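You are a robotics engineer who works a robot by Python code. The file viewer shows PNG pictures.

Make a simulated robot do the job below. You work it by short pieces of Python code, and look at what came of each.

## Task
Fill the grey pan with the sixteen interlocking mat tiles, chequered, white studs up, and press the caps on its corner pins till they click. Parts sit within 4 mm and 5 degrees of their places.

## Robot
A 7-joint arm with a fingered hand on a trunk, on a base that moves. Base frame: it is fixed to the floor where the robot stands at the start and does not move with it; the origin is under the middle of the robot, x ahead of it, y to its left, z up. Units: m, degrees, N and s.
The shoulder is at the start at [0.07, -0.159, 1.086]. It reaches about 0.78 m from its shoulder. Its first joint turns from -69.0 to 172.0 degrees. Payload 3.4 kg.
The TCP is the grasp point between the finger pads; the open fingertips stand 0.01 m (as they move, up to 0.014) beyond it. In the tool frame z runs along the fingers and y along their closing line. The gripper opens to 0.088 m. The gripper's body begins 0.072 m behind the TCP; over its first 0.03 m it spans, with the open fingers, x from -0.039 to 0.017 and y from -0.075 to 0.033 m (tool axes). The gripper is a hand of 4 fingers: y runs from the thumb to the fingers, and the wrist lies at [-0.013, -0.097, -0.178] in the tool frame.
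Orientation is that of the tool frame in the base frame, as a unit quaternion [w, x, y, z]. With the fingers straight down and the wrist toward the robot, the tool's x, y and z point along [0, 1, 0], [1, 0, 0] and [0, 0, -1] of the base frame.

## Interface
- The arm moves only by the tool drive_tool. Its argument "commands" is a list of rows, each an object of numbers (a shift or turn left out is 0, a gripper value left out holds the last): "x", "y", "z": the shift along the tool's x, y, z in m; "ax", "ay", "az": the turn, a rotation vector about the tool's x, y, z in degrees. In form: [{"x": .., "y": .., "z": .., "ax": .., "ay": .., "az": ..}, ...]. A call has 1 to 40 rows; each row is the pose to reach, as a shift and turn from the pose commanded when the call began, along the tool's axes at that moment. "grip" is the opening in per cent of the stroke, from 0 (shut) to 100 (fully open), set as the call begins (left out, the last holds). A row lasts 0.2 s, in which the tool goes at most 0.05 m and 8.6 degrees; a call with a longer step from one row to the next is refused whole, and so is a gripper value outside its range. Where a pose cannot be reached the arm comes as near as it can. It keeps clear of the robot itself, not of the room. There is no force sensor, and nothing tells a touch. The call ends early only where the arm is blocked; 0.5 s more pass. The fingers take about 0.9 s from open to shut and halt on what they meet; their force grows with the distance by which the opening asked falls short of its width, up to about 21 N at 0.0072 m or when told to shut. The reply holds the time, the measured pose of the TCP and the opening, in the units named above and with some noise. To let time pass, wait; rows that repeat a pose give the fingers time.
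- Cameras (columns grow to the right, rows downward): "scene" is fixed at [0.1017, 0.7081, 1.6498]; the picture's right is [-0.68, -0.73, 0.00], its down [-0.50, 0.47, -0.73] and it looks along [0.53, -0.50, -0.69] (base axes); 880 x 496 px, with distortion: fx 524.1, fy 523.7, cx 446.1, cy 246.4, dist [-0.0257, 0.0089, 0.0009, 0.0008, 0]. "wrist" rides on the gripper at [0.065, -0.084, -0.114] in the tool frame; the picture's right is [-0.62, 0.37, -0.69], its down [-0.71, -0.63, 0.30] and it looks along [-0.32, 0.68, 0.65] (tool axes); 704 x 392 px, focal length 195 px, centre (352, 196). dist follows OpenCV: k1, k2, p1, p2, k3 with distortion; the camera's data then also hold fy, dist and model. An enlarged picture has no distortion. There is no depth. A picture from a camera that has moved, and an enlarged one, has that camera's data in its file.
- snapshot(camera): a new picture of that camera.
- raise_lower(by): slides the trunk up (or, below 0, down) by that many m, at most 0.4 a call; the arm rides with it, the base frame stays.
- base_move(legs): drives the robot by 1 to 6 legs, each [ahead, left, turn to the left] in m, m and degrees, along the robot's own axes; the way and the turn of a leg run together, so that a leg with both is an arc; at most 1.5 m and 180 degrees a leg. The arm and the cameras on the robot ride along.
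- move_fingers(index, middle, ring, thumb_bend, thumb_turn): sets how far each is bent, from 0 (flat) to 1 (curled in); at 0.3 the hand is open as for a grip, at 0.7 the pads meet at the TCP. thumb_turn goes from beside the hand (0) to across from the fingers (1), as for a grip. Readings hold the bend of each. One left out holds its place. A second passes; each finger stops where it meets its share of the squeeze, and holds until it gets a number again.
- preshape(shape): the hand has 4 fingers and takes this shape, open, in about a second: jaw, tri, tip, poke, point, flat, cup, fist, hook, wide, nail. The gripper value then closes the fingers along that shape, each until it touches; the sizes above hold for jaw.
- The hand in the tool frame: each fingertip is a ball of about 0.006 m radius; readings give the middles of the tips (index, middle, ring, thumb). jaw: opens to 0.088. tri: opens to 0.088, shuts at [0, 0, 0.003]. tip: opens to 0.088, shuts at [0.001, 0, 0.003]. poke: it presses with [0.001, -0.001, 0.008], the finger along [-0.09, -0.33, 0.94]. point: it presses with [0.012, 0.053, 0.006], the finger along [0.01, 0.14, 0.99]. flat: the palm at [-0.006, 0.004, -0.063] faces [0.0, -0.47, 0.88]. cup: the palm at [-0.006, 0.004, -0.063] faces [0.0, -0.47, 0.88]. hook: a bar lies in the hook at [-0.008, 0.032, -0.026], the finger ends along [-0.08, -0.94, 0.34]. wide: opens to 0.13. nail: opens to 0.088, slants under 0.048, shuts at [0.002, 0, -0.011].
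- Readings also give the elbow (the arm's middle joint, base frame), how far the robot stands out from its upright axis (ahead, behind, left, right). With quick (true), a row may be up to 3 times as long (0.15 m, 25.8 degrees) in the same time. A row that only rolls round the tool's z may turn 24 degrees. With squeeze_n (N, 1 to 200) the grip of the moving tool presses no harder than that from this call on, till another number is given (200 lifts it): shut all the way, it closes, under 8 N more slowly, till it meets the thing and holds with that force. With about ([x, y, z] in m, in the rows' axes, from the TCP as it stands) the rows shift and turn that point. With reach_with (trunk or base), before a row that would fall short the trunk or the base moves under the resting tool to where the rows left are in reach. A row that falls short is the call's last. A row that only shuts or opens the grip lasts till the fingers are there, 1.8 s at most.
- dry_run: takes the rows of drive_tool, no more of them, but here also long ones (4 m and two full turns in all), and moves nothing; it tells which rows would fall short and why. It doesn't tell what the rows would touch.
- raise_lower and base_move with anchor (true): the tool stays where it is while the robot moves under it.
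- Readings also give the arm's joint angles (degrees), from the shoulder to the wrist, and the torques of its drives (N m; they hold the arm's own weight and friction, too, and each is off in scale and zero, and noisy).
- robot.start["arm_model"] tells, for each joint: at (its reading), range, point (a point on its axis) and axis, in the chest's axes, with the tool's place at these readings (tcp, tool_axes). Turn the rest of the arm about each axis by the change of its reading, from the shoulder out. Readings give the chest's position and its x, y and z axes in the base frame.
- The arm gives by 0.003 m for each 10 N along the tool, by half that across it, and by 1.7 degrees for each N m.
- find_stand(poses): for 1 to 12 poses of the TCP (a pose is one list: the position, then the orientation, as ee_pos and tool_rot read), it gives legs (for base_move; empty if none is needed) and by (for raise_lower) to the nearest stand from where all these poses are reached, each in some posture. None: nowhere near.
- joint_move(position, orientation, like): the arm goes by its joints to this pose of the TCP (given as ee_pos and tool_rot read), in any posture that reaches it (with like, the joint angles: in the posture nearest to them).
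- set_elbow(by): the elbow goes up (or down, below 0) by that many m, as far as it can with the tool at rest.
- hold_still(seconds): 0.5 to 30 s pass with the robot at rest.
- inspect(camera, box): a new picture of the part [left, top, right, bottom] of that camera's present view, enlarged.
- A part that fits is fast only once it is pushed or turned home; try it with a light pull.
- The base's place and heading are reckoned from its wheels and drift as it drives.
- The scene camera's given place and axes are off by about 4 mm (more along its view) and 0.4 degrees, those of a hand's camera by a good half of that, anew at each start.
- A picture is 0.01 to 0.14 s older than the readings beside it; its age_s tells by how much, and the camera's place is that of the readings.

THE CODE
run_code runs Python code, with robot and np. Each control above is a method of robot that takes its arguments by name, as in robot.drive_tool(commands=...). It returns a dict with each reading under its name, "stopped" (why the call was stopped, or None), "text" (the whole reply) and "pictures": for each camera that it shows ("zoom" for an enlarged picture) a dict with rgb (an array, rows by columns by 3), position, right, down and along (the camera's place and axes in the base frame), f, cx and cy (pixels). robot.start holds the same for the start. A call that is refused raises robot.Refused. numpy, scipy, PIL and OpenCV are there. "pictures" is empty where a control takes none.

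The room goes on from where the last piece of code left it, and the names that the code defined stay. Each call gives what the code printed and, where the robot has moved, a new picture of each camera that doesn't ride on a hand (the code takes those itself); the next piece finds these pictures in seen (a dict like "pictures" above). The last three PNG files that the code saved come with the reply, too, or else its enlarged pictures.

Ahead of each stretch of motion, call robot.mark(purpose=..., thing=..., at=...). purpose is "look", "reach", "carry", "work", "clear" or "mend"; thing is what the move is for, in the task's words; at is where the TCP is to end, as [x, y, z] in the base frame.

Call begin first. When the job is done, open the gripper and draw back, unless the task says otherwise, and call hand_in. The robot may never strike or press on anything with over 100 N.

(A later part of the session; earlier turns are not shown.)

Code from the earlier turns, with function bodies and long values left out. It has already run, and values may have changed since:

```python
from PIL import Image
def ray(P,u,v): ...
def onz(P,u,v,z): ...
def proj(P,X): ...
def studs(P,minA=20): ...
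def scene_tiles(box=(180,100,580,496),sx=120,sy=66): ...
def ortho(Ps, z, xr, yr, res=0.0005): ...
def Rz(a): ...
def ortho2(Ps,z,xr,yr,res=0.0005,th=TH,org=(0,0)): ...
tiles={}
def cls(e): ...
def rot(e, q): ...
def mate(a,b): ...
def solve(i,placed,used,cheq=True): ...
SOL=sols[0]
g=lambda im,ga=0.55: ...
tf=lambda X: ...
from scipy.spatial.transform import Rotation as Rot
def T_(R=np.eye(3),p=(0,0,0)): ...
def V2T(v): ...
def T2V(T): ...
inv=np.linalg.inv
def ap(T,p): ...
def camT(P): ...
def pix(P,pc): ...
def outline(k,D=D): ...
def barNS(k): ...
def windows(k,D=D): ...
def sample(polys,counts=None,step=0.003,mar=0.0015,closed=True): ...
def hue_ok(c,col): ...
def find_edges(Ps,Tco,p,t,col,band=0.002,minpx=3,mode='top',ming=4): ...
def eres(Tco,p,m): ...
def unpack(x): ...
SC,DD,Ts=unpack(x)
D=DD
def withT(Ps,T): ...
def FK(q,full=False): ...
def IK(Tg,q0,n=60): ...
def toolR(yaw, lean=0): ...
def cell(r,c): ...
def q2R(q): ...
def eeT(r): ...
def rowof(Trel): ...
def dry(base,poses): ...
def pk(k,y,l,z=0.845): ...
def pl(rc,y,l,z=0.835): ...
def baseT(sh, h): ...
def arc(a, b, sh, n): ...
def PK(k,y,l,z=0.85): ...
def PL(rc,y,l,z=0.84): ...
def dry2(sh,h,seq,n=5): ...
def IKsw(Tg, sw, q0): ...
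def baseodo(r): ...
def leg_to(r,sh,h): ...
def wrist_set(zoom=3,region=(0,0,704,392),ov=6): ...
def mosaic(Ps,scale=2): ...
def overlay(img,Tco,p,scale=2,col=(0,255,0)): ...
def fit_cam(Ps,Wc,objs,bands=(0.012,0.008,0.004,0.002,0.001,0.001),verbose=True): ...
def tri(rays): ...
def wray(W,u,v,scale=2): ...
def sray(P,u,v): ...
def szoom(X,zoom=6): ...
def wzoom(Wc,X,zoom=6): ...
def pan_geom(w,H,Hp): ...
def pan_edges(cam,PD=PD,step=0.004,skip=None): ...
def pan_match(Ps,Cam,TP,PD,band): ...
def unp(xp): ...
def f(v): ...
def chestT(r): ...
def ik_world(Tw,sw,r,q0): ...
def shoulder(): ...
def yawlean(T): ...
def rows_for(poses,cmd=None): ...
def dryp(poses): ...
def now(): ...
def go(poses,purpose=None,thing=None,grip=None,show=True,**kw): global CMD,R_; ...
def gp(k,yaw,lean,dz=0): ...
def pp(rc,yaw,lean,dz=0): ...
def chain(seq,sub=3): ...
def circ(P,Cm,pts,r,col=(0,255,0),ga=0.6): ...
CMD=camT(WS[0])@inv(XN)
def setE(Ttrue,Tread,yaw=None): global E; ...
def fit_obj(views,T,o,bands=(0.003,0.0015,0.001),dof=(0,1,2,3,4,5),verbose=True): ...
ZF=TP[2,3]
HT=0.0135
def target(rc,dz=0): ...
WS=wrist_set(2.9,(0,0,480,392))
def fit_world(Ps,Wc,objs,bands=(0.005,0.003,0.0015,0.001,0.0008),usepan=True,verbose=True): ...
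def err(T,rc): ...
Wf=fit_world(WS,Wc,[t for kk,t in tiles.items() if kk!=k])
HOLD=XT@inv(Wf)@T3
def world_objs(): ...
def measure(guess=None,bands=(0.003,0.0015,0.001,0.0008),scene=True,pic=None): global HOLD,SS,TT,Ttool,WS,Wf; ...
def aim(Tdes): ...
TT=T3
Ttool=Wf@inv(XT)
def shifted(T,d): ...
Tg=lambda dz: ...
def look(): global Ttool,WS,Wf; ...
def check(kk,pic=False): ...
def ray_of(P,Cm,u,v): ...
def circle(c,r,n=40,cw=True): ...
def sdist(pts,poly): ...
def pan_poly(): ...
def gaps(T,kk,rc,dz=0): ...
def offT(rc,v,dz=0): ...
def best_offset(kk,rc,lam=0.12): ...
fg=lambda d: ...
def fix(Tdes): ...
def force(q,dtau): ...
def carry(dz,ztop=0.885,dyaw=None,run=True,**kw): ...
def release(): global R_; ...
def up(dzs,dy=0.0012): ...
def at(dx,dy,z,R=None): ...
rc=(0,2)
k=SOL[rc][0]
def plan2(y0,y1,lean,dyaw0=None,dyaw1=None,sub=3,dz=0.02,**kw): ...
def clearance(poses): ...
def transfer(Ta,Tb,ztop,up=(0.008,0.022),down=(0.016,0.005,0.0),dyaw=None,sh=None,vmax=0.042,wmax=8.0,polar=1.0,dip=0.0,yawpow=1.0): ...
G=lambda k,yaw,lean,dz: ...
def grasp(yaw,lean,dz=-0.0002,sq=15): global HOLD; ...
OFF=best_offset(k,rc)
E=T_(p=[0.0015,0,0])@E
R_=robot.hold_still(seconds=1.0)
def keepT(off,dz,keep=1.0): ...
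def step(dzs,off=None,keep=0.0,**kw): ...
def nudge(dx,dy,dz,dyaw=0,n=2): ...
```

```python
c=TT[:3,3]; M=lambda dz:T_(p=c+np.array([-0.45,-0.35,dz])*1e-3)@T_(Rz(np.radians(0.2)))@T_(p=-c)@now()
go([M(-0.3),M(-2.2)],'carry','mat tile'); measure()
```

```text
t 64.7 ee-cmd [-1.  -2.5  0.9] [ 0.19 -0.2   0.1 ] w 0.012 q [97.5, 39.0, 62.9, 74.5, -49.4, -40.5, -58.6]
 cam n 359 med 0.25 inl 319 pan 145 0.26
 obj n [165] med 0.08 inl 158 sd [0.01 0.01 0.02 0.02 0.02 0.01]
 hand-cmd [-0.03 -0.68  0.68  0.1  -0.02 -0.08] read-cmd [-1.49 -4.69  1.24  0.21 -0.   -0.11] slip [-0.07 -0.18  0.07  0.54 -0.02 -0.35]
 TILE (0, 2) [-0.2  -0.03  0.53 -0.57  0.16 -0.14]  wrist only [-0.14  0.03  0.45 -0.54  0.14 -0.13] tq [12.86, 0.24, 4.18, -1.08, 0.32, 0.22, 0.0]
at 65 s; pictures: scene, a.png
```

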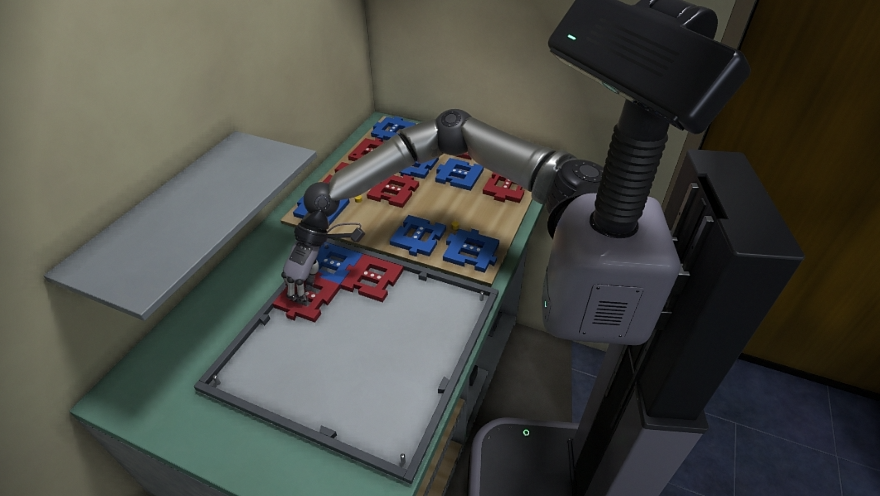

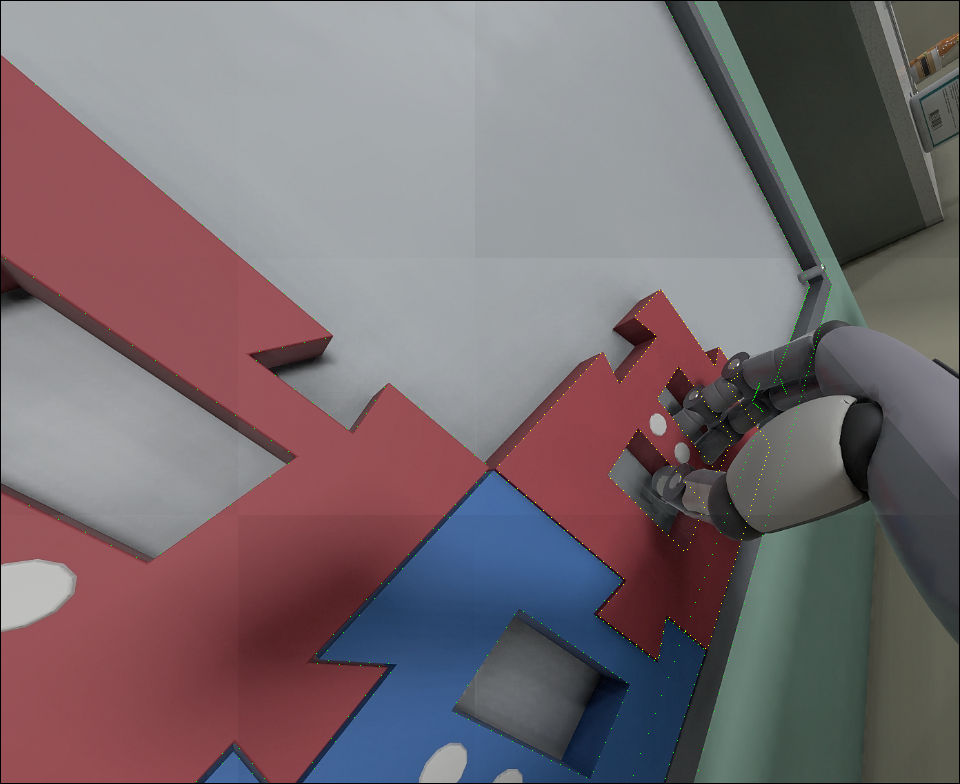

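```python
go([shifted(now(),[0,0,-0.002])],'carry','mat tile'); measure()
release(); measure(); check((3,1));check((2,1))
```

```text
t 65.2 ee-cmd [ 0.4 -3.1  0.7] [ 0.21 -0.32  0.07] w 0.0113 q [97.5, 39.2, 62.8, 74.8, -49.5, -40.2, -58.5]
 cam n 363 med 0.24 inl 313 pan 146 0.3
 obj n [165] med 0.09 inl 157 sd [0.01 0.01 0.02 0.02 0.02 0.01]
 hand-cmd [ 0.56 -0.77 -0.67  0.06 -0.1  -0.1 ] read-cmd [-1.72 -3.23  0.5   0.15 -0.21 -0.02] slip [-0.09  0.13  0.19 -0.5  -0.   -0.03]
 TILE (0, 2) [-0.86 -0.25 -0.01 -0.04  0.08 -0.15]  wrist only [-0.8  -0.22 -0.06  0.    0.09 -0.13] tq [12.07, -0.26, 3.39, -0.38, 0.39, -0.15, 0.13]
released [0.64, 0.65, 1.0, 0.59, 1.0] [[0.0086, 0.013, 0.0033], [-0.0084, 0.0119, 0.0035], [-0.0226, -0.0033, -0.0552], [-0.0012, -0.0181, 0.0021]]
 cam n 360 med 0.24 inl 315 pan 147 0.3
 obj n [167] med 0.08 inl 159 sd [0.01 0.01 0.02 0.02 0.02 0.01]
 hand-cmd [ 2.03 -0.21  0.21  0.05 -0.04 -0.2 ] read-cmd [ 0.87 -2.73  1.67 -0.01 -0.07 -0.1 ] slip [-1.3   0.59  1.08 -0.01  0.08 -0.1 ]
 TILE (0, 2) [-0.9  -0.25  0.03 -0.04  0.06 -0.14]  wrist only [-0.85 -0.23 -0.    0.    0.08 -0.13] tq [12.07, 0.63, 3.8, -1.6, 0.05, 0.18, -0.03]
placed (0, 3) [-0.32  0.34 -0.16] n 171 med 0.09
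placed (1, 3) [-0.56  0.55 -0.06] n 244 med 0.08
at 67 s; pictures: scene, a.png
```

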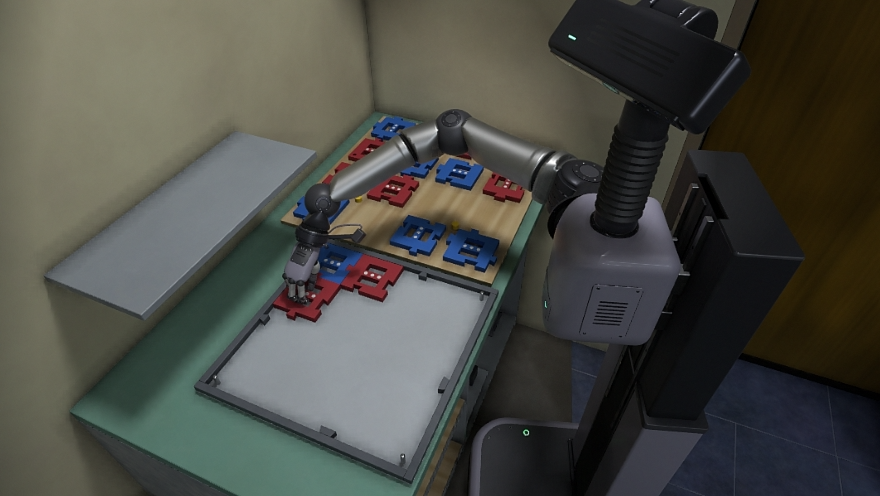

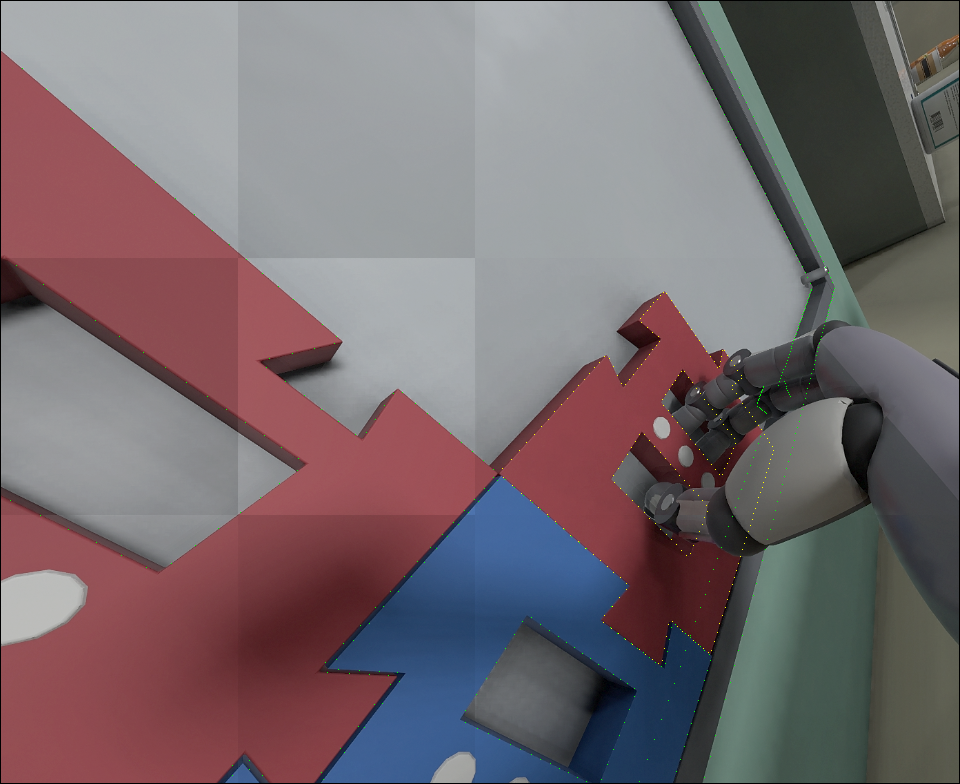

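```python
tiles[k]['T']=TT.copy(); tiles[k]['rc']=rc; tiles[k]['held']=False
for r2 in [(0,1),(1,2)]:
    o=best_offset(SOL[r2][0],r2); print(r2,o.round(2),fg(gaps(offT(r2,o),SOL[r2][0],r2)))
prev=k; prc=rc; rc=(0,1); k=SOL[rc][0]; lean=7
plan2(0,90,lean,dip=0.02)
```

```text
(0, 1) [-0.6   0.17 -0.19] {'pan': 0.49, (0, 2): 0.49}
(1, 2) [-0.62  0.34 -0.12] {(0, 2): 0.39, (1, 3): 0.44, (0, 3): 1.33}
(0, 90, 7) 17 17 clear 0.022 0.018 every row is in reach
at 67 s; pictures: scene
```

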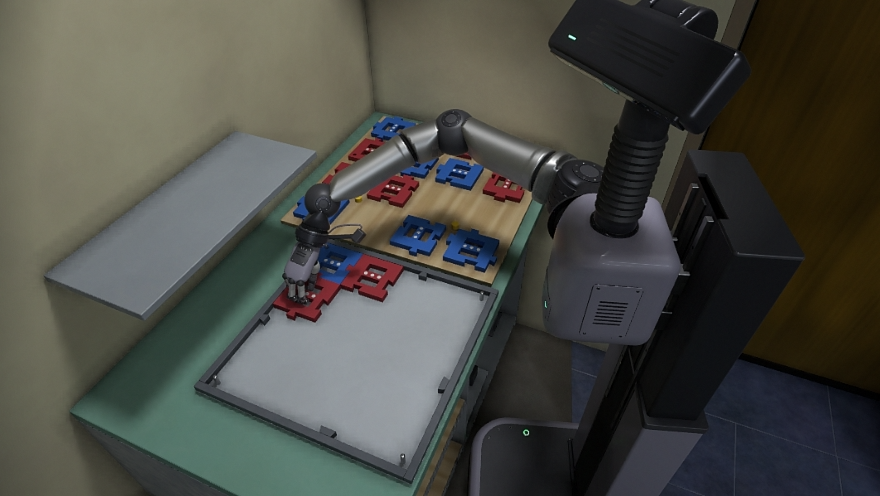

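```python
def ycen():
    f=np.array(R_['fingertips']); return float(np.clip(((f[0,1]+f[1,1])/2-0.0105+f[3,1]+0.0132)/2,-0.004,0.002))
YC=0
G=lambda k,yaw,lean,dz:T_(toolR(yaw,lean),tiles[k]['T'][:3,3]+[0,0,dz]+toolR(yaw)@[0,-YC,0])
def placed_near(r):
    for kk,t in tiles.items():
        if 'rc' in t and not t.get('held') and abs(t['rc'][0]-r[0])+abs(t['rc'][1]-r[1])<=1: check(kk)
def reach(yaw,lean,ztop=0.872,dyaw=None,lift=True,**kw):
    global YC
    YC=ycen(); u=up([0.004,0.011]) if lift else []
    P=u+transfer(u[-1] if u else now(),G(k,yaw,lean,0.016),ztop,up=(0.008,) if lift else (),down=(0.005,0.0015,0),dyaw=dyaw,**kw)
    d=dryp(P); print(len(P),d[:150],round(clearance(P),3),'yc',YC); assert d.startswith('every')
    if u: robot.mark(purpose='reach',thing='mat tile',at=[float(v) for v in (inv(E)@P[-1])[:3,3]])
    assert go(P,'reach','mat tile')
def grasp(yaw,lean,dz=-0.0002):
    global HOLD,OFF
    h=(inv(tiles[k]['T'])@Ttool)[2,3]; tq0=np.array(R_['joint torques'])
    go([fix(G(k,yaw,lean,z)) for z in (h*0.62,h*0.25,dz+0.0005)],'reach','mat tile',show=False); print('touch',force(R_['joint angles'],np.array(R_['joint torques'])-tq0)[0])
    go([now()],grip=0,squeeze_n=200); print(R_['shape'],R_['fingertips'],R_['bend'])
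    HOLD=inv(G(k,yaw,lean,dz))@tiles[k]['T']; f=np.array(R_['fingertips']); HOLD[1,3]=((f[0,1]+f[1,1])/2+f[3,1])/2+0.0013; tiles[k]['held']=True
    OFF=best_offset(k,rc); print('aim',OFF.round(2),fg(gaps(offT(rc,OFF),k,rc)))
    assert 0.003<R_['grip_width']<0.017
reach(0,lean); placed_near(prc); look(); grasp(0,lean)
P=carry(0.0205,0.877,dip=0.02); measure(); print(HOLD[:3,3]*1e3, fg(gaps(TT,k,rc,-HT)))
```

```text
18 every row is in reach 0.022 yc -0.0014750000000000024
t 71.4 ee-cmd [-3.7  0.9  2.3] [-0.03 -0.22  0.1 ] w 0.0158 q [146.7, 105.7, 26.4, 139.3, -139.5, -81.3, 57.1]
placed (0, 2) [-0.93 -0.29 -0.19] n 242 med 0.08
placed (0, 3) [-0.3   0.13 -0.18] n 235 med 0.12
 cam n 1458 med 0.17 inl 1325 pan 56 0.72
 hand-cmd [ 0.51 -0.14  0.76 -0.03 -0.17  0.1 ] table [-0.14  0.41 -0.82] read-cmd [-3.07  1.95  2.46 -0.07 -0.21  0.05]
touch [ 0.1 -0.  -0.9]
t 73.2 ee-cmd [-2.8 -0.4 -0.3] [-0.16 -0.33  0.21] w 0.0086 q [145.8, 105.9, 24.3, 138.9, -142.0, -79.6, 58.1]
tri [[0.0071, 0.0107, 0.003], [-0.0065, 0.0112, 0.0033], [-0.0215, -0.0062, -0.0476], [-0.0006, -0.0117, 0.0034]] [0.65, 0.66, 0.96, 0.66, 1.0]
aim [-0.6   0.17 -0.19] {'pan': 0.49, (0, 2): 0.49}
17 every row is in reach 0.02
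t 77.9 ee-cmd [ 0.7 -2.5  0.3] [ 0.23 -0.1   0.28] w 0.0066 q [95.7, 23.0, 67.1, 63.3, -53.2, -42.5, -49.4]
 cam n 203 med 0.25 inl 192 pan 102 0.31
 obj n [39] med 0.39 inl 24 sd [0.13 0.07 0.12 0.1  0.08 0.05]
 hand-cmd [ 1.47 -1.14 -0.01  0.16 -0.2   0.33] read-cmd [ 0.89 -4.06  2.55  0.3  -0.1   0.22] slip [-9.51  2.77  5.42 10.34  3.58 -6.9 ]
 TILE (0, 1) [ -4.95 -10.43  25.76  -3.64  10.15  -7.45]  wrist only [ -5.16 -10.59  26.16  -3.83   9.77  -7.66] tq [14.66, -0.22, 4.33, -1.06, 0.45, 0.44, 0.08]
[ 2.0701 -8.5849 -5.9183] {'pan': -4.28, (0, 2): -15.38}
at 78 s; pictures: scene, a.png
```

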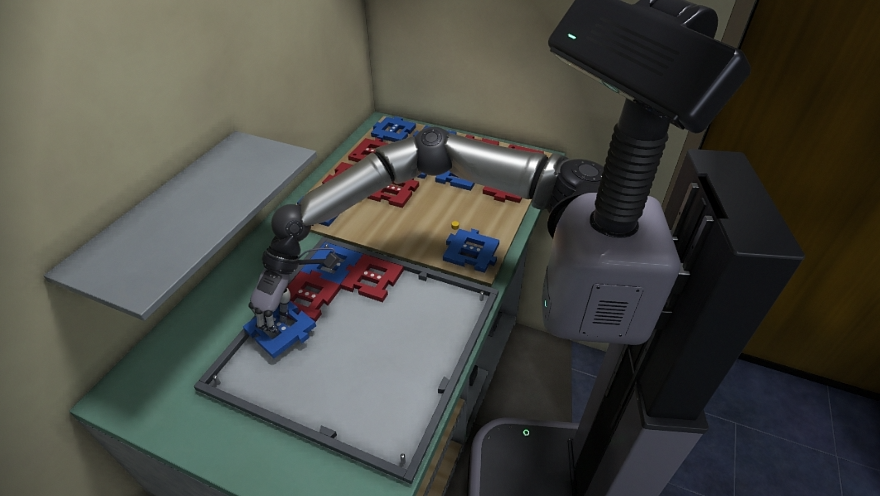

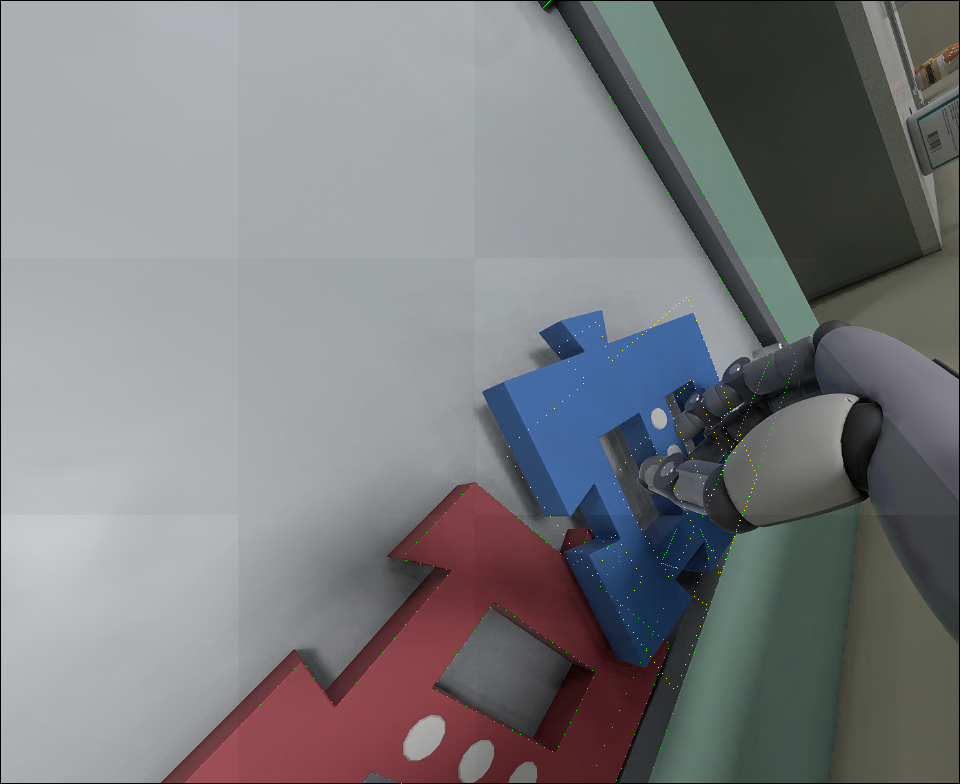

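```python
print(R_['fingertips'],R_['bend'])
SS=[szoom(target(rc,0.02)[:3,3],5)]
def score(T,views):
    n=0
    for Ps,Cm in views:
        m=find_edges(Ps,inv(Cm)@T,tiles[k]['p'],tiles[k]['t'],tiles[k]['col'],0.0006); n+=(np.abs(eres(inv(Cm)@T,tiles[k]['p'],m))<0.6).sum()
    return n
def search(T0_,views,yaws=(-25,-15,-5,5,15,25),pits=(-10,0,10)):
    best=(-1,None)
    for y in yaws:
        for p in pits:
            T=T0_.copy(); T[:3,:3]=Rot.from_rotvec(np.radians([0,p,0])).as_matrix()@Rz(np.radians(y))@T[:3,:3]
            try: T=fit_obj(views,T,tiles[k],bands=(0.008,0.005,0.003,0.0015,0.001),verbose=False)
            except Exception as e: continue
            sc=score(T,views)
            if sc>best[0]: best=(sc,T)
    print('score',best[0]); return best[1]
TT=search(target(rc,0.02),[(WS,Wf),(SS,SC)],yaws=(-28,-20,-12),pits=(0,8)); print(err(TT,rc)); HOLD=inv(Ttool)@TT; print(HOLD[:3,3]*1e3)
print('tips in tile frame (target axes)',(ap(Rz_:=inv(TT@inv(T_(target(rc)[:3,:3]))),ap(Ttool,np.array(R_['fingertips'])))*1e3).round(1))
print('corners z',((ap(TT,outline(k,D)-[0,0,HT])[:,2]-ZF)*1e3).round(1))
Image.fromarray(g(SS[0]['rgb'],0.6)[100:420,250:650]).resize((1200,960),Image.BICUBIC).save('a.png')
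Image.fromarray(g(wzoom(Wf,TT[:3,3],4)['rgb'],0.5)).resize((1408,784),Image.BICUBIC).save('b.png')
```

```text
[[0.007, 0.0121, 0.004], [-0.0074, 0.0074, 0.0016], [-0.0225, -0.0039, -0.0557], [0.0056, -0.0122, 0.0035]] [0.64, 0.7, 1.0, 0.65, 0.98]
score 329
[ -4.95  -1.88  16.55  -1.13   1.83 -19.34]
[ 3.3003 -0.0144  3.1942]
tips in tile frame (target axes) [[ -7.3  10.3  -1.2]
 [  7.4  10.3   3.4]
 [ 16.7   0.8  62.2]
 [  1.8 -12.2  -0.8]]
corners z [16.7 15.1 15.5 14.9 14.8 13.9 15.3 15.6 16.1 15.7 16.4 17.6 17.2 17.8 18.  19.2 18.4 18.9 18.4 18.2]
at 78 s; pictures: a.png, b.png
```

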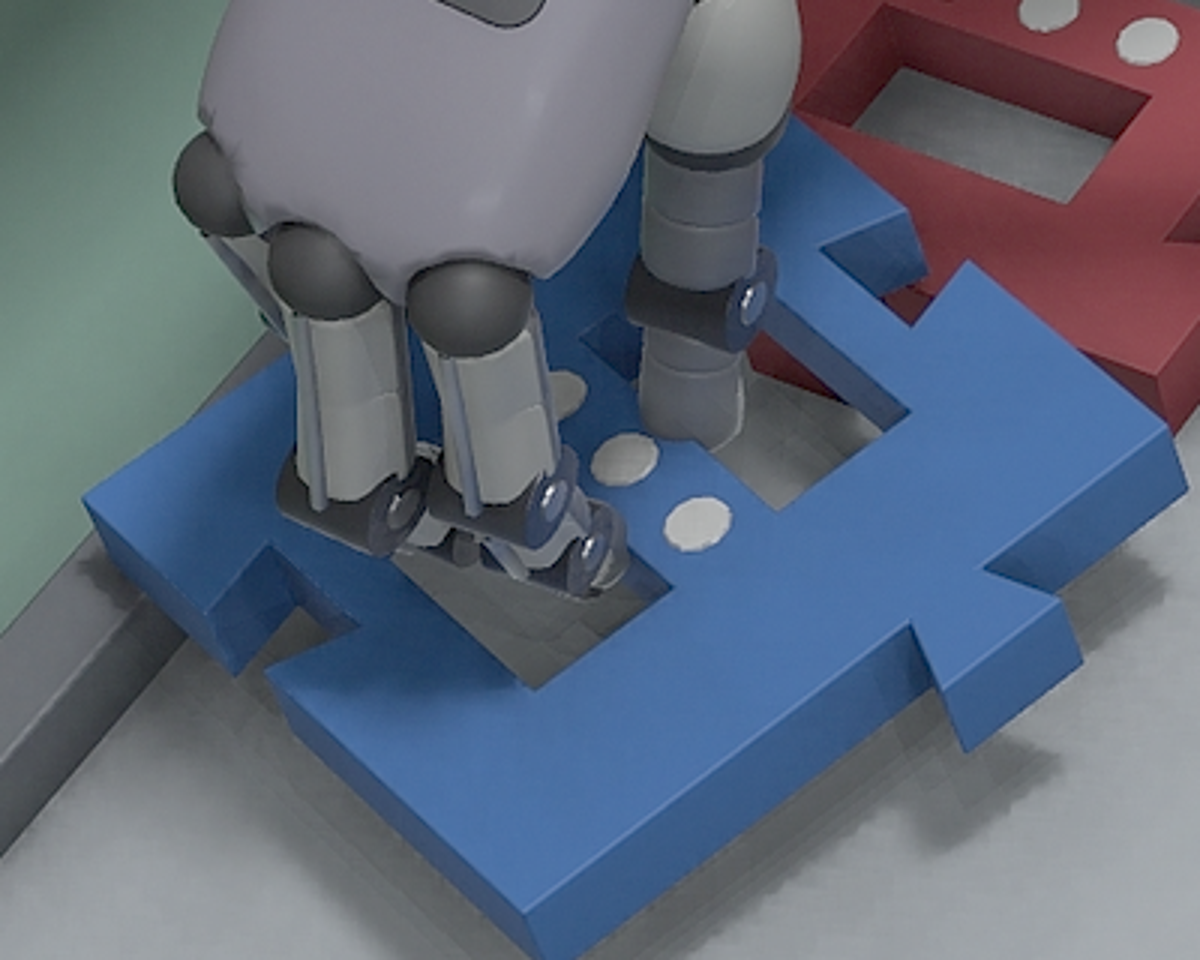

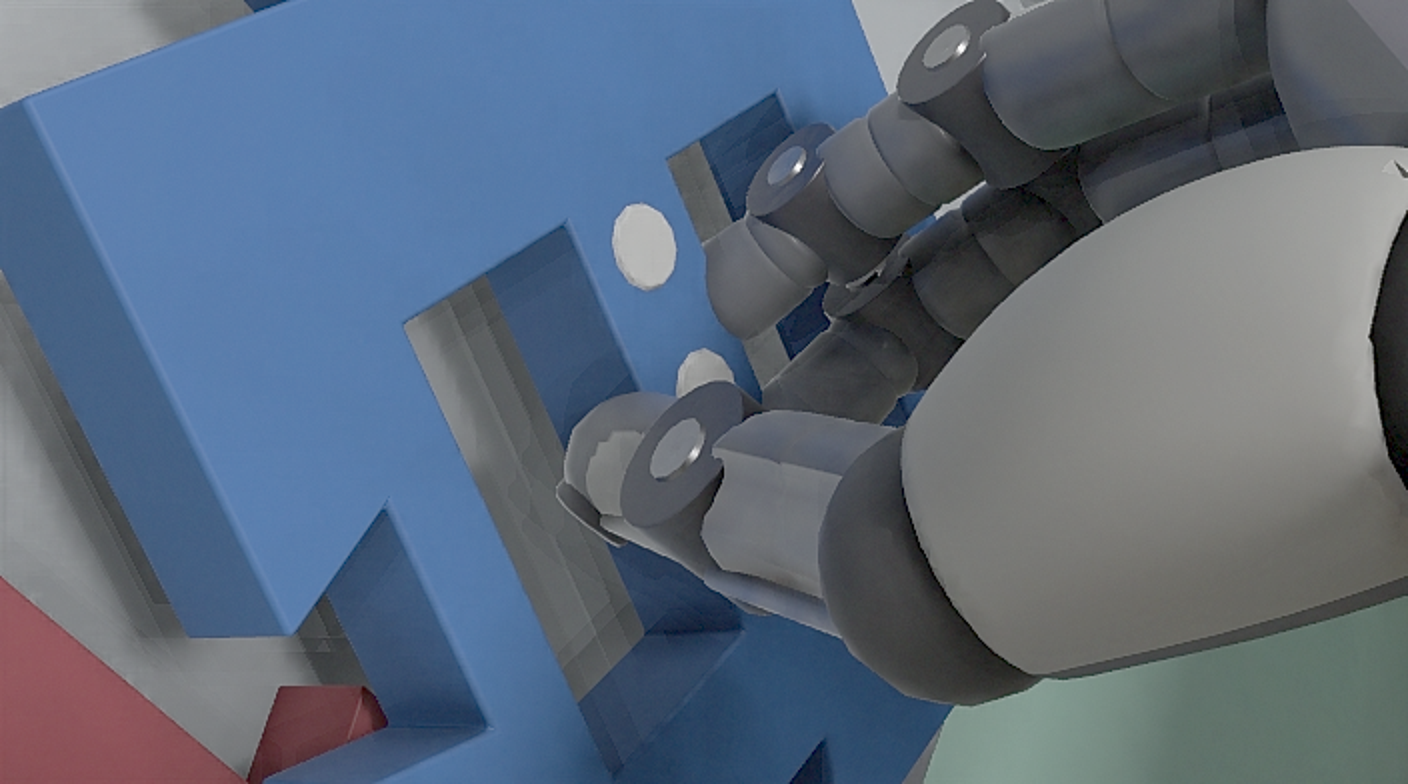

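```python
Rflat=Rz(np.radians(-19.3))@target(rc)[:3,:3]; pc_=target(rc)[:3,3]+[-0.036,0.030,0]
Tdown=T_(Rflat,pc_)
print('room',fg(gaps(Tdown,k,rc)))
def blend(Ta,Tb,s): return T_(Rot.from_rotvec(s*Rot.from_matrix(Tb[:3,:3]@Ta[:3,:3].T).as_rotvec()).as_matrix()@Ta[:3,:3],Ta[:3,3]+s*(Tb[:3,3]-Ta[:3,3]))
Tup=shifted(Tdown,[0,0,0.020])
P=[shifted(TT,[0,0,0.003])]+[blend(shifted(TT,[0,0,0.004]),Tup,s) for s in (0.2,0.55,0.88)]+[shifted(Tdown,[0,0,z]) for z in (0.017,0.010,0.004,0.0005,-0.001)]
go([aim(T) for T in P],'mend','mat tile'); print(R_['fingertips'])
measure(); print(HOLD[:3,3]*1e3)
```

```text
room {'pan': 23.24, (0, 2): 5.35}
t 80.2 ee-cmd [-1.7 -2.2 -1.8] [-0.04 -0.13  0.37] w 0.0072 q [96.8, 20.8, 63.7, 70.3, -58.5, -33.9, -40.4]
[[0.0078, 0.0083, 0.0024], [-0.0077, 0.008, 0.0021], [-0.0225, -0.0039, -0.0557], [0.0002, -0.0132, 0.0033]]
 cam n 173 med 0.22 inl 171 pan 129 0.3
 obj n [18] med 0.33 inl 12 sd [0.47 0.05 0.44 0.35 0.19 0.2 ]
 hand-cmd [ 0.32 -0.48 -1.88 -0.15 -0.24  0.23] read-cmd [-1.12 -4.09 -0.36 -0.11 -0.15  0.24] slip [-4.16  1.73  2.36  0.09  4.88 -2.64]
 TILE (0, 1) [-38.4   27.12   3.48  -4.52   0.92 -21.78]  wrist only [-38.29  27.24   3.82  -4.91   1.26 -22.18] tq [12.16, -0.85, 3.41, -0.66, 0.37, 0.22, 0.03]
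[ 5.8628 -3.3597  0.3469]
at 80 s; pictures: scene, a.png
```

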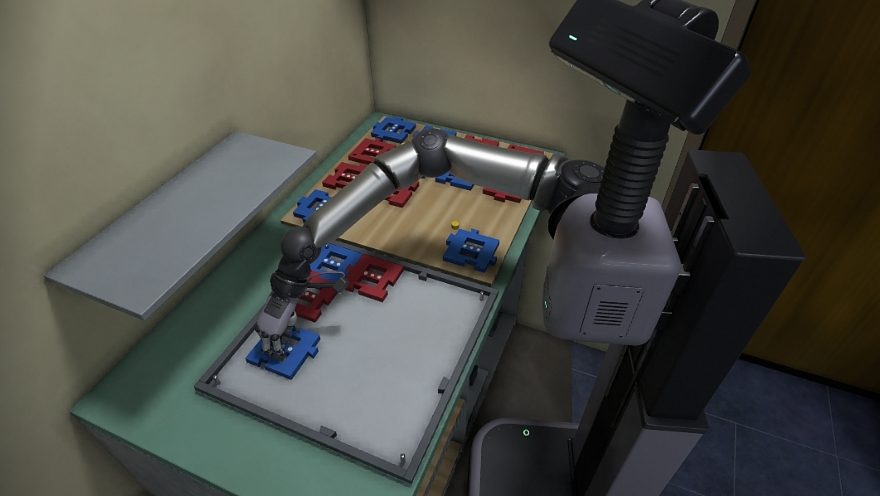

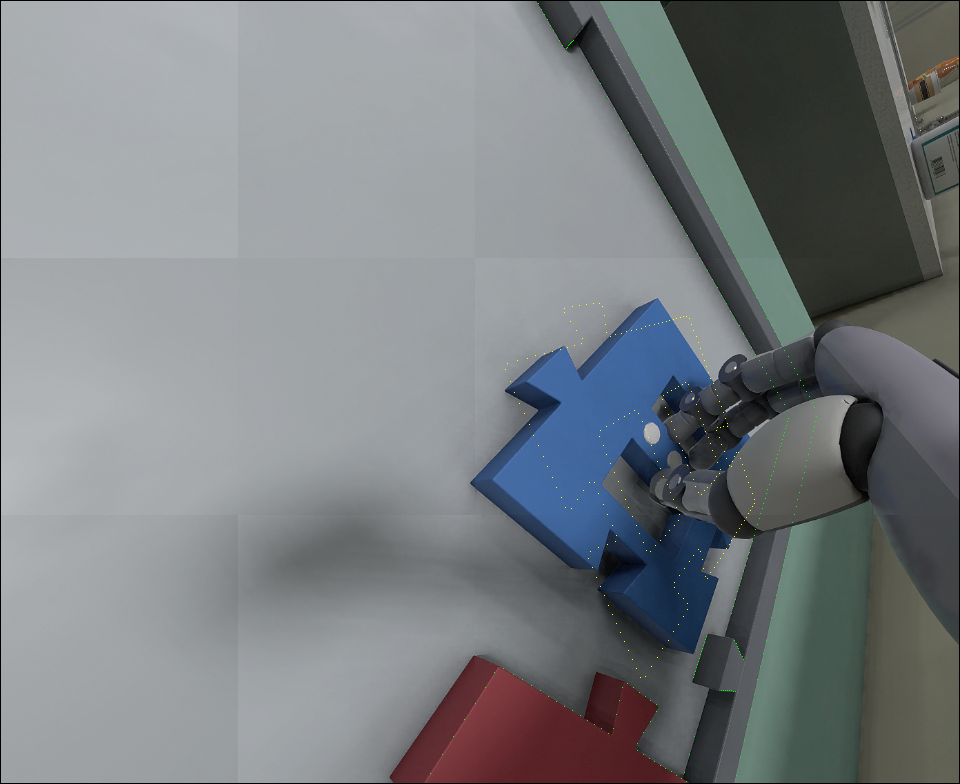

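```python
SS=[szoom(pc_,5)]
TT=search(T_(target(rc)[:3,:3],pc_),[(WS,Wf),(SS,SC)],yaws=(-4,3),pits=(0,)); print(err(TT,rc)); HOLD=inv(Ttool)@TT; print(HOLD[:3,3]*1e3,yawlean(Ttool))
def tips(): return (ap(inv(TT@inv(T_(target(rc)[:3,:3]))),ap(Ttool,np.array(R_['fingertips'])[[0,1,3]]))*1e3).round(1).tolist()
print('tips',tips()); placed_near((0,2))
Image.fromarray(g(wzoom(Wf,TT[:3,3],4)['rgb'],0.5)).resize((1408,784),Image.BICUBIC).save('b.png')
```

```text
score 308
[-32.85  29.57  -0.09   0.08  -0.02   0.41]
[ 0.9764 -0.9372  4.8058] (np.float64(89.6755329135834), np.float64(9.219198258772936))
tips [[-7.0, 9.3, 1.4], [8.2, 8.8, 4.2], [0.4, -12.3, 1.4]]
placed (0, 2) [-1.11 -0.22 -0.23] n 97 med 0.16
placed (0, 3) [-0.33  0.29 -0.19] n 169 med 0.08
at 80 s; pictures: b.png
```

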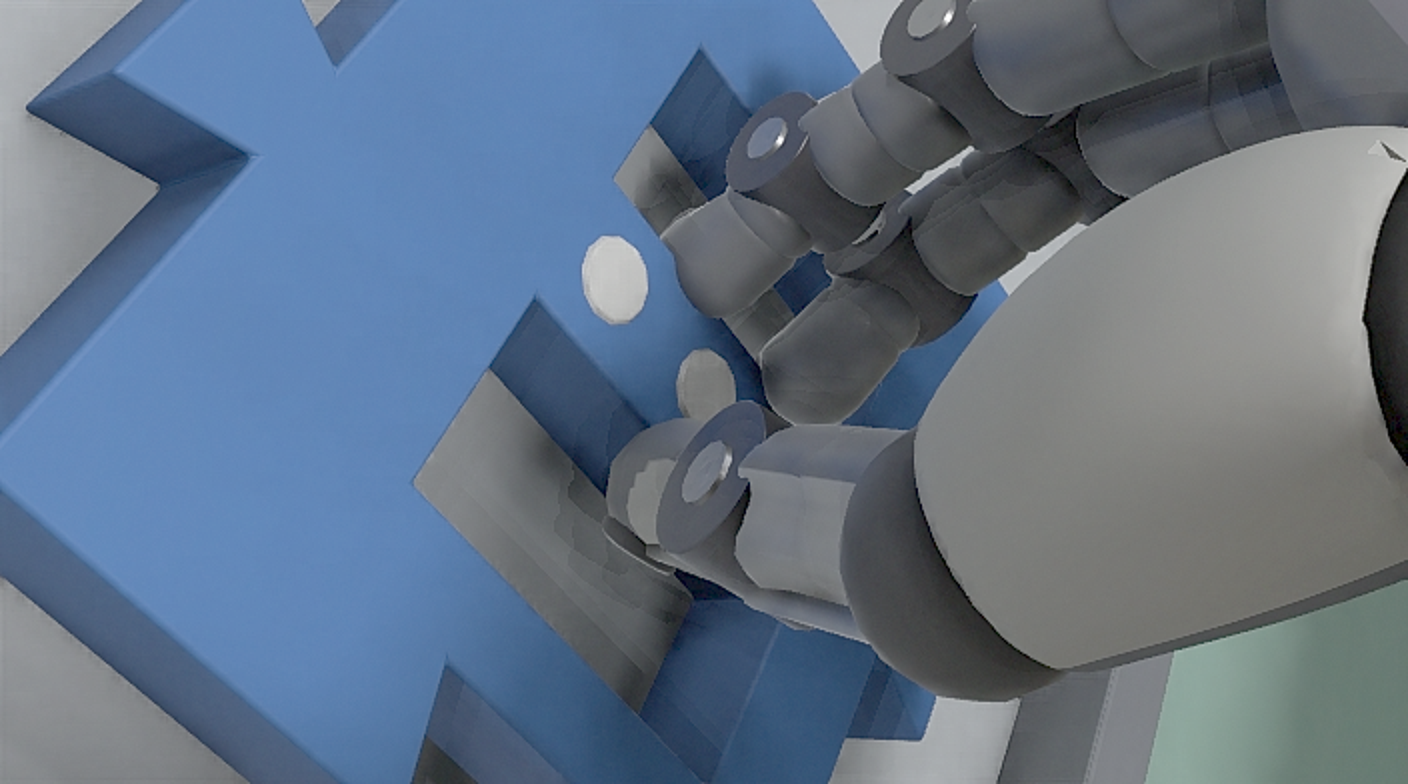

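```python
tiles[k]['T']=TT.copy(); tiles[k]['held']=False
robot.mark(purpose='mend',thing='mat tile',at=[float(v) for v in CMD[:3,3]])
R_=robot.move_fingers(index=0.635,middle=0.635,thumb_bend=0.61); print(R_['fingertips'])
look(); TT=fit_obj([(WS,Wf)],TT,tiles[k]); tiles[k]['T']=TT.copy(); print(err(TT,rc),tips())
YC=ycen(); lean=6
go([fix(G(k,90.4,lean,z)) for z in (0.002,-0.0018)],'mend','mat tile')
look(); TT=fit_obj([(WS,Wf)],TT,tiles[k]); print(err(TT,rc),tips(),R_['joint torques'])
```

```text
[[0.0058, 0.0144, 0.0033], [-0.0089, 0.0132, 0.0032], [-0.0225, -0.0039, -0.0557], [-0.0044, -0.0159, 0.002]]
 cam n 332 med 0.21 inl 311 pan 126 0.29
 hand-cmd [ 0.84 -0.53 -0.    0.04  0.05  0.07] table [-0.84 -0.53 -0.14] read-cmd [-0.11 -4.94  0.6   0.16  0.19  0.04]
 obj n [164] med 0.14 inl 146 sd [0.03 0.02 0.03 0.03 0.02 0.02]
[-32.8   29.57  -0.16   0.1   -0.11   0.32] [[-5.2, 15.3, -0.9], [9.3, 14.0, 1.4], [4.4, -15.1, 1.6]]
t 82.5 ee-cmd [ 0.  -3.1 -2.3] [ 0.01 -0.29  0.14] w 0.0159 q [94.7, 19.8, 65.8, 66.3, -55.5, -38.3, -44.1]
 cam n 342 med 0.17 inl 316 pan 135 0.32
 hand-cmd [ 1.03 -0.41 -2.01 -0.07 -0.3   0.16] table [-1.23 -0.42  1.89] read-cmd [-1.73 -3.4   0.69 -0.01 -0.13  0.19]
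 obj n [163] med 0.13 inl 153 sd [0.02 0.02 0.03 0.03 0.03 0.02]
[-32.82  29.53  -0.16   0.06  -0.07   0.29] [[-5.8, 14.3, -3.7], [9.9, 13.3, -1.2], [3.9, -16.6, -1.3]] [11.45, 0.08, 3.06, -1.54, 0.11, 0.22, -0.04]
at 83 s; pictures: scene, 659_zoom.png, 660_zoom.png, 661_zoom.png
```

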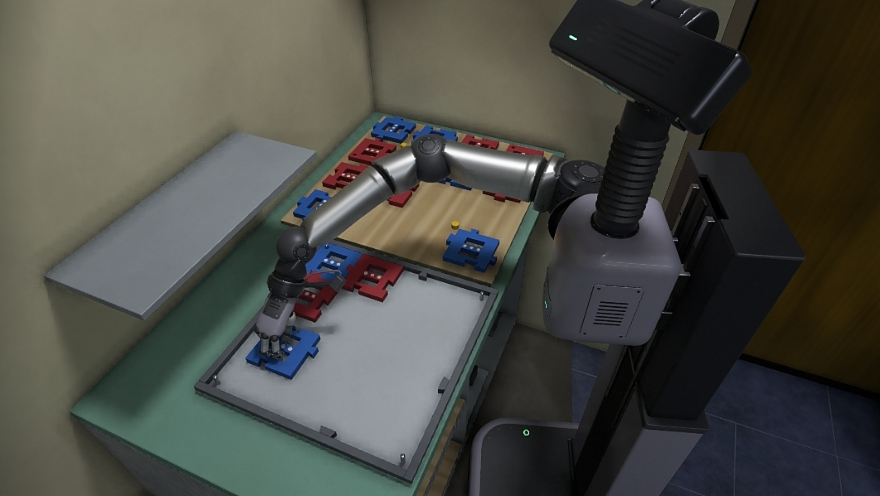

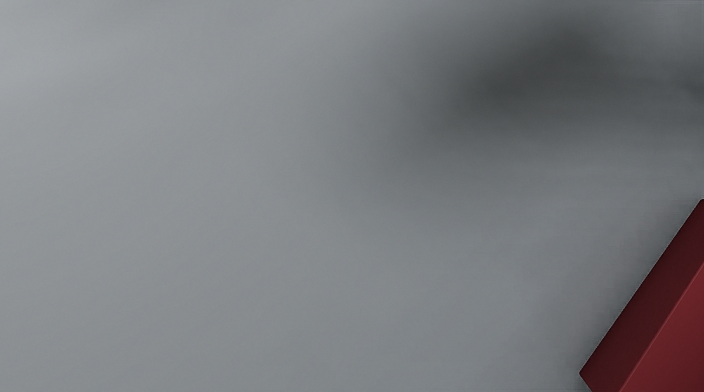

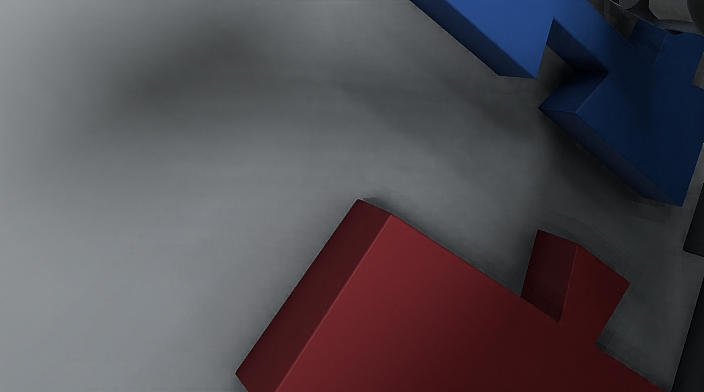

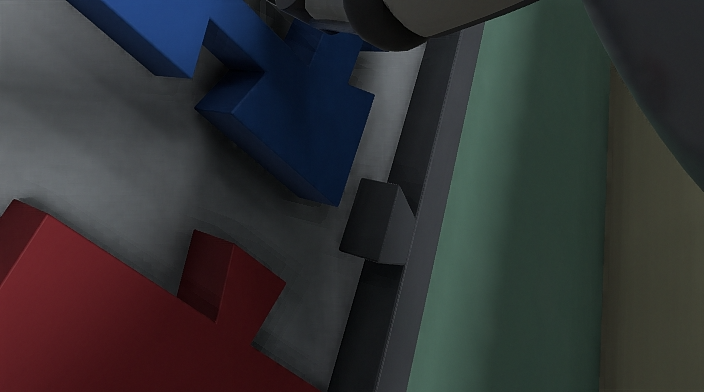

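```python
go([shifted(now(),[0.0004,0,-0.001])],'mend','mat tile',grip=0,squeeze_n=12)
tiles[k]['held']=True
look(); TT=fit_obj([(WS,Wf)],TT,tiles[k]); HOLD=inv(Ttool)@TT; print(err(TT,rc),tips(),HOLD[:3,3]*1e3,R_['joint torques'])
Image.fromarray(g(wzoom(Wf,TT[:3,3],5)['rgb'],0.5)).save('a.png')
Image.fromarray(g(szoom(TT[:3,3],6)['rgb'],0.6)[100:380,280:620]).resize((1020,840),Image.BICUBIC).save('b.png')
```

```text
t 83.4 ee-cmd [-1.4 -2.3 -0.5] [-0.01 -0.18  0.25] w 0.0131 q [94.6, 19.8, 65.8, 66.1, -55.5, -38.3, -44.2]
 cam n 178 med 0.21 inl 172 pan 135 0.31
 hand-cmd [ 0.32 -1.08 -1.84 -0.08 -0.29  0.23] table [-0.51 -1.09  1.8 ] read-cmd [-1.23 -4.96 -0.32  0.04 -0.28  0.28]
 obj n [154] med 0.13 inl 144 sd [0.03 0.02 0.03 0.03 0.03 0.02]
[-32.97  29.53  -0.08   0.04  -0.07   0.33] [[-7.2, 11.8, -5.6], [8.6, 11.7, -1.9], [3.1, -12.8, -2.8]] [ 0.789   0.8182 -1.0367] [10.5, -0.57, 2.86, -0.58, 0.34, -0.06, -0.01]
at 83 s; pictures: scene, a.png, b.png
```

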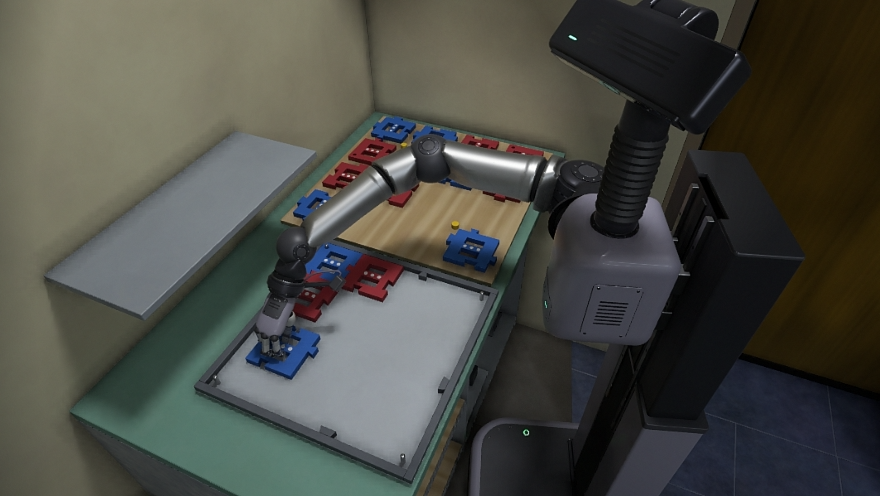

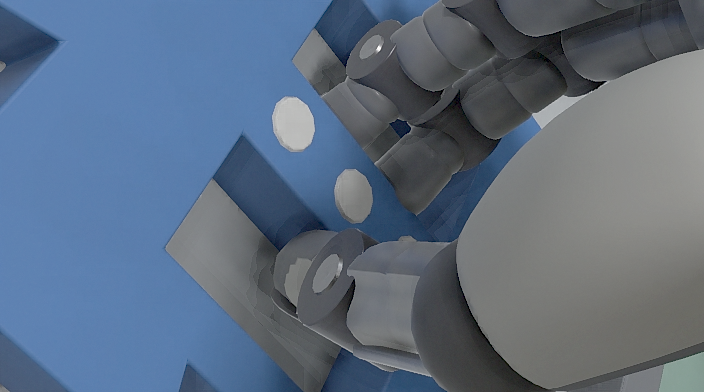

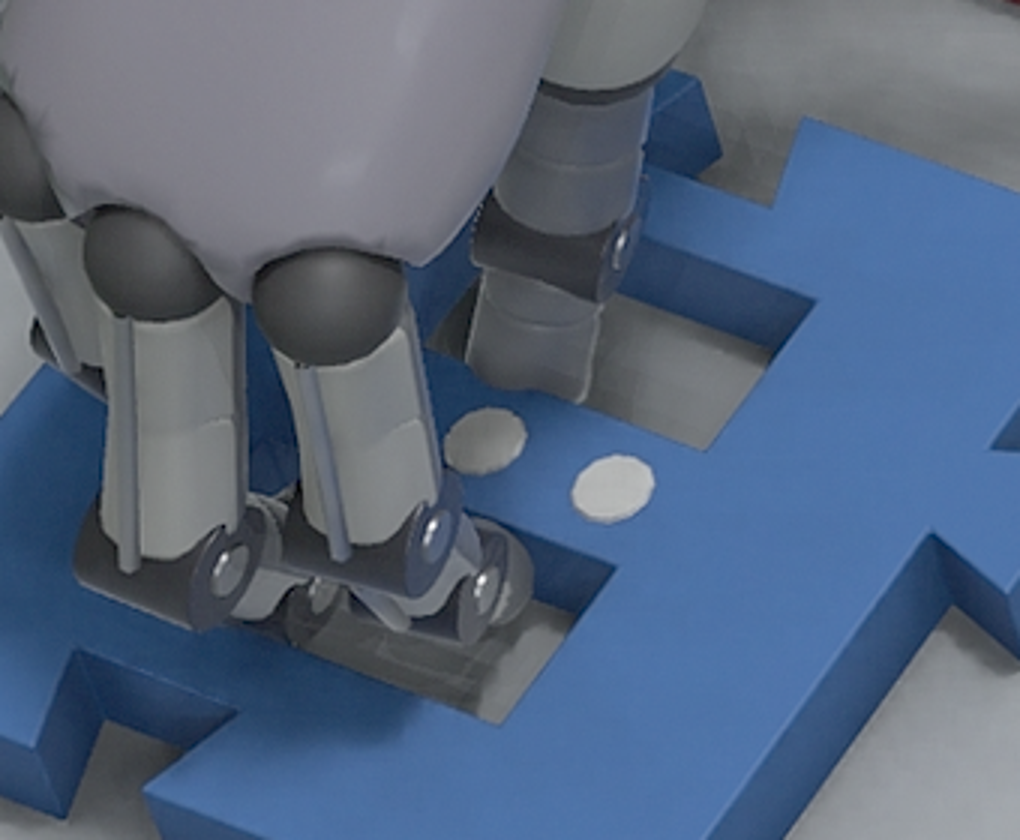

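```python
OFF=best_offset(k,rc); print(OFF)
HC=np.array([-0.0007,-0.0008,-0.0002]) # usual hand-cmd here, table axes
def aim2(Tdes): return shifted(Tdes@inv(HOLD),-HC)
Ta=TT.copy(); Tb=offT(rc,OFF,0.0205)
P=[shifted(Ta,[0,0,0.006]),shifted(Ta,[0,0,0.017])]+[shifted(blend(shifted(Ta,[0,0,0.0205]),Tb,s),[0,0,z]) for s,z in ((0.2,0.002),(0.6,0.003),(0.93,0.002),(1,0))]
go([aim2(T) for T in P],'carry','mat tile'); measure(); print(tips(),HOLD[:3,3]*1e3,fg(gaps(TT,k,rc,-HT)))
```

```text
[-0.6832  0.2168 -0.2506]
t 85.0 ee-cmd [-1.4 -3.9  2.5] [ 0.16 -0.27 -0.09] w 0.012 q [95.0, 22.1, 67.8, 60.9, -52.0, -43.9, -51.0]
 cam n 204 med 0.24 inl 180 pan 99 0.39
 obj n [163] med 0.13 inl 152 sd [0.02 0.02 0.02 0.03 0.02 0.01]
 hand-cmd [ 0.42 -0.81  1.73  0.16 -0.34 -0.02] read-cmd [-1.53 -3.56  3.43  0.21 -0.29 -0.1 ] slip [-0.26  0.31 -0.36  0.44  1.08  1.01]
 TILE (0, 1) [-0.54 -0.05 18.56 -1.25  0.1   0.76]  wrist only [-0.43  0.01 18.48 -1.18 -0.03  0.69] tq [14.6, -0.03, 4.9, -1.92, 0.57, 0.43, -0.02]
[[-5.2, 10.7, -4.2], [8.7, 11.2, -2.5], [3.2, -12.6, -2.7]] [ 1.1387  0.5565 -0.7159] {'pan': 0.31, (0, 2): -0.25}
at 85 s; pictures: scene, a.png
```

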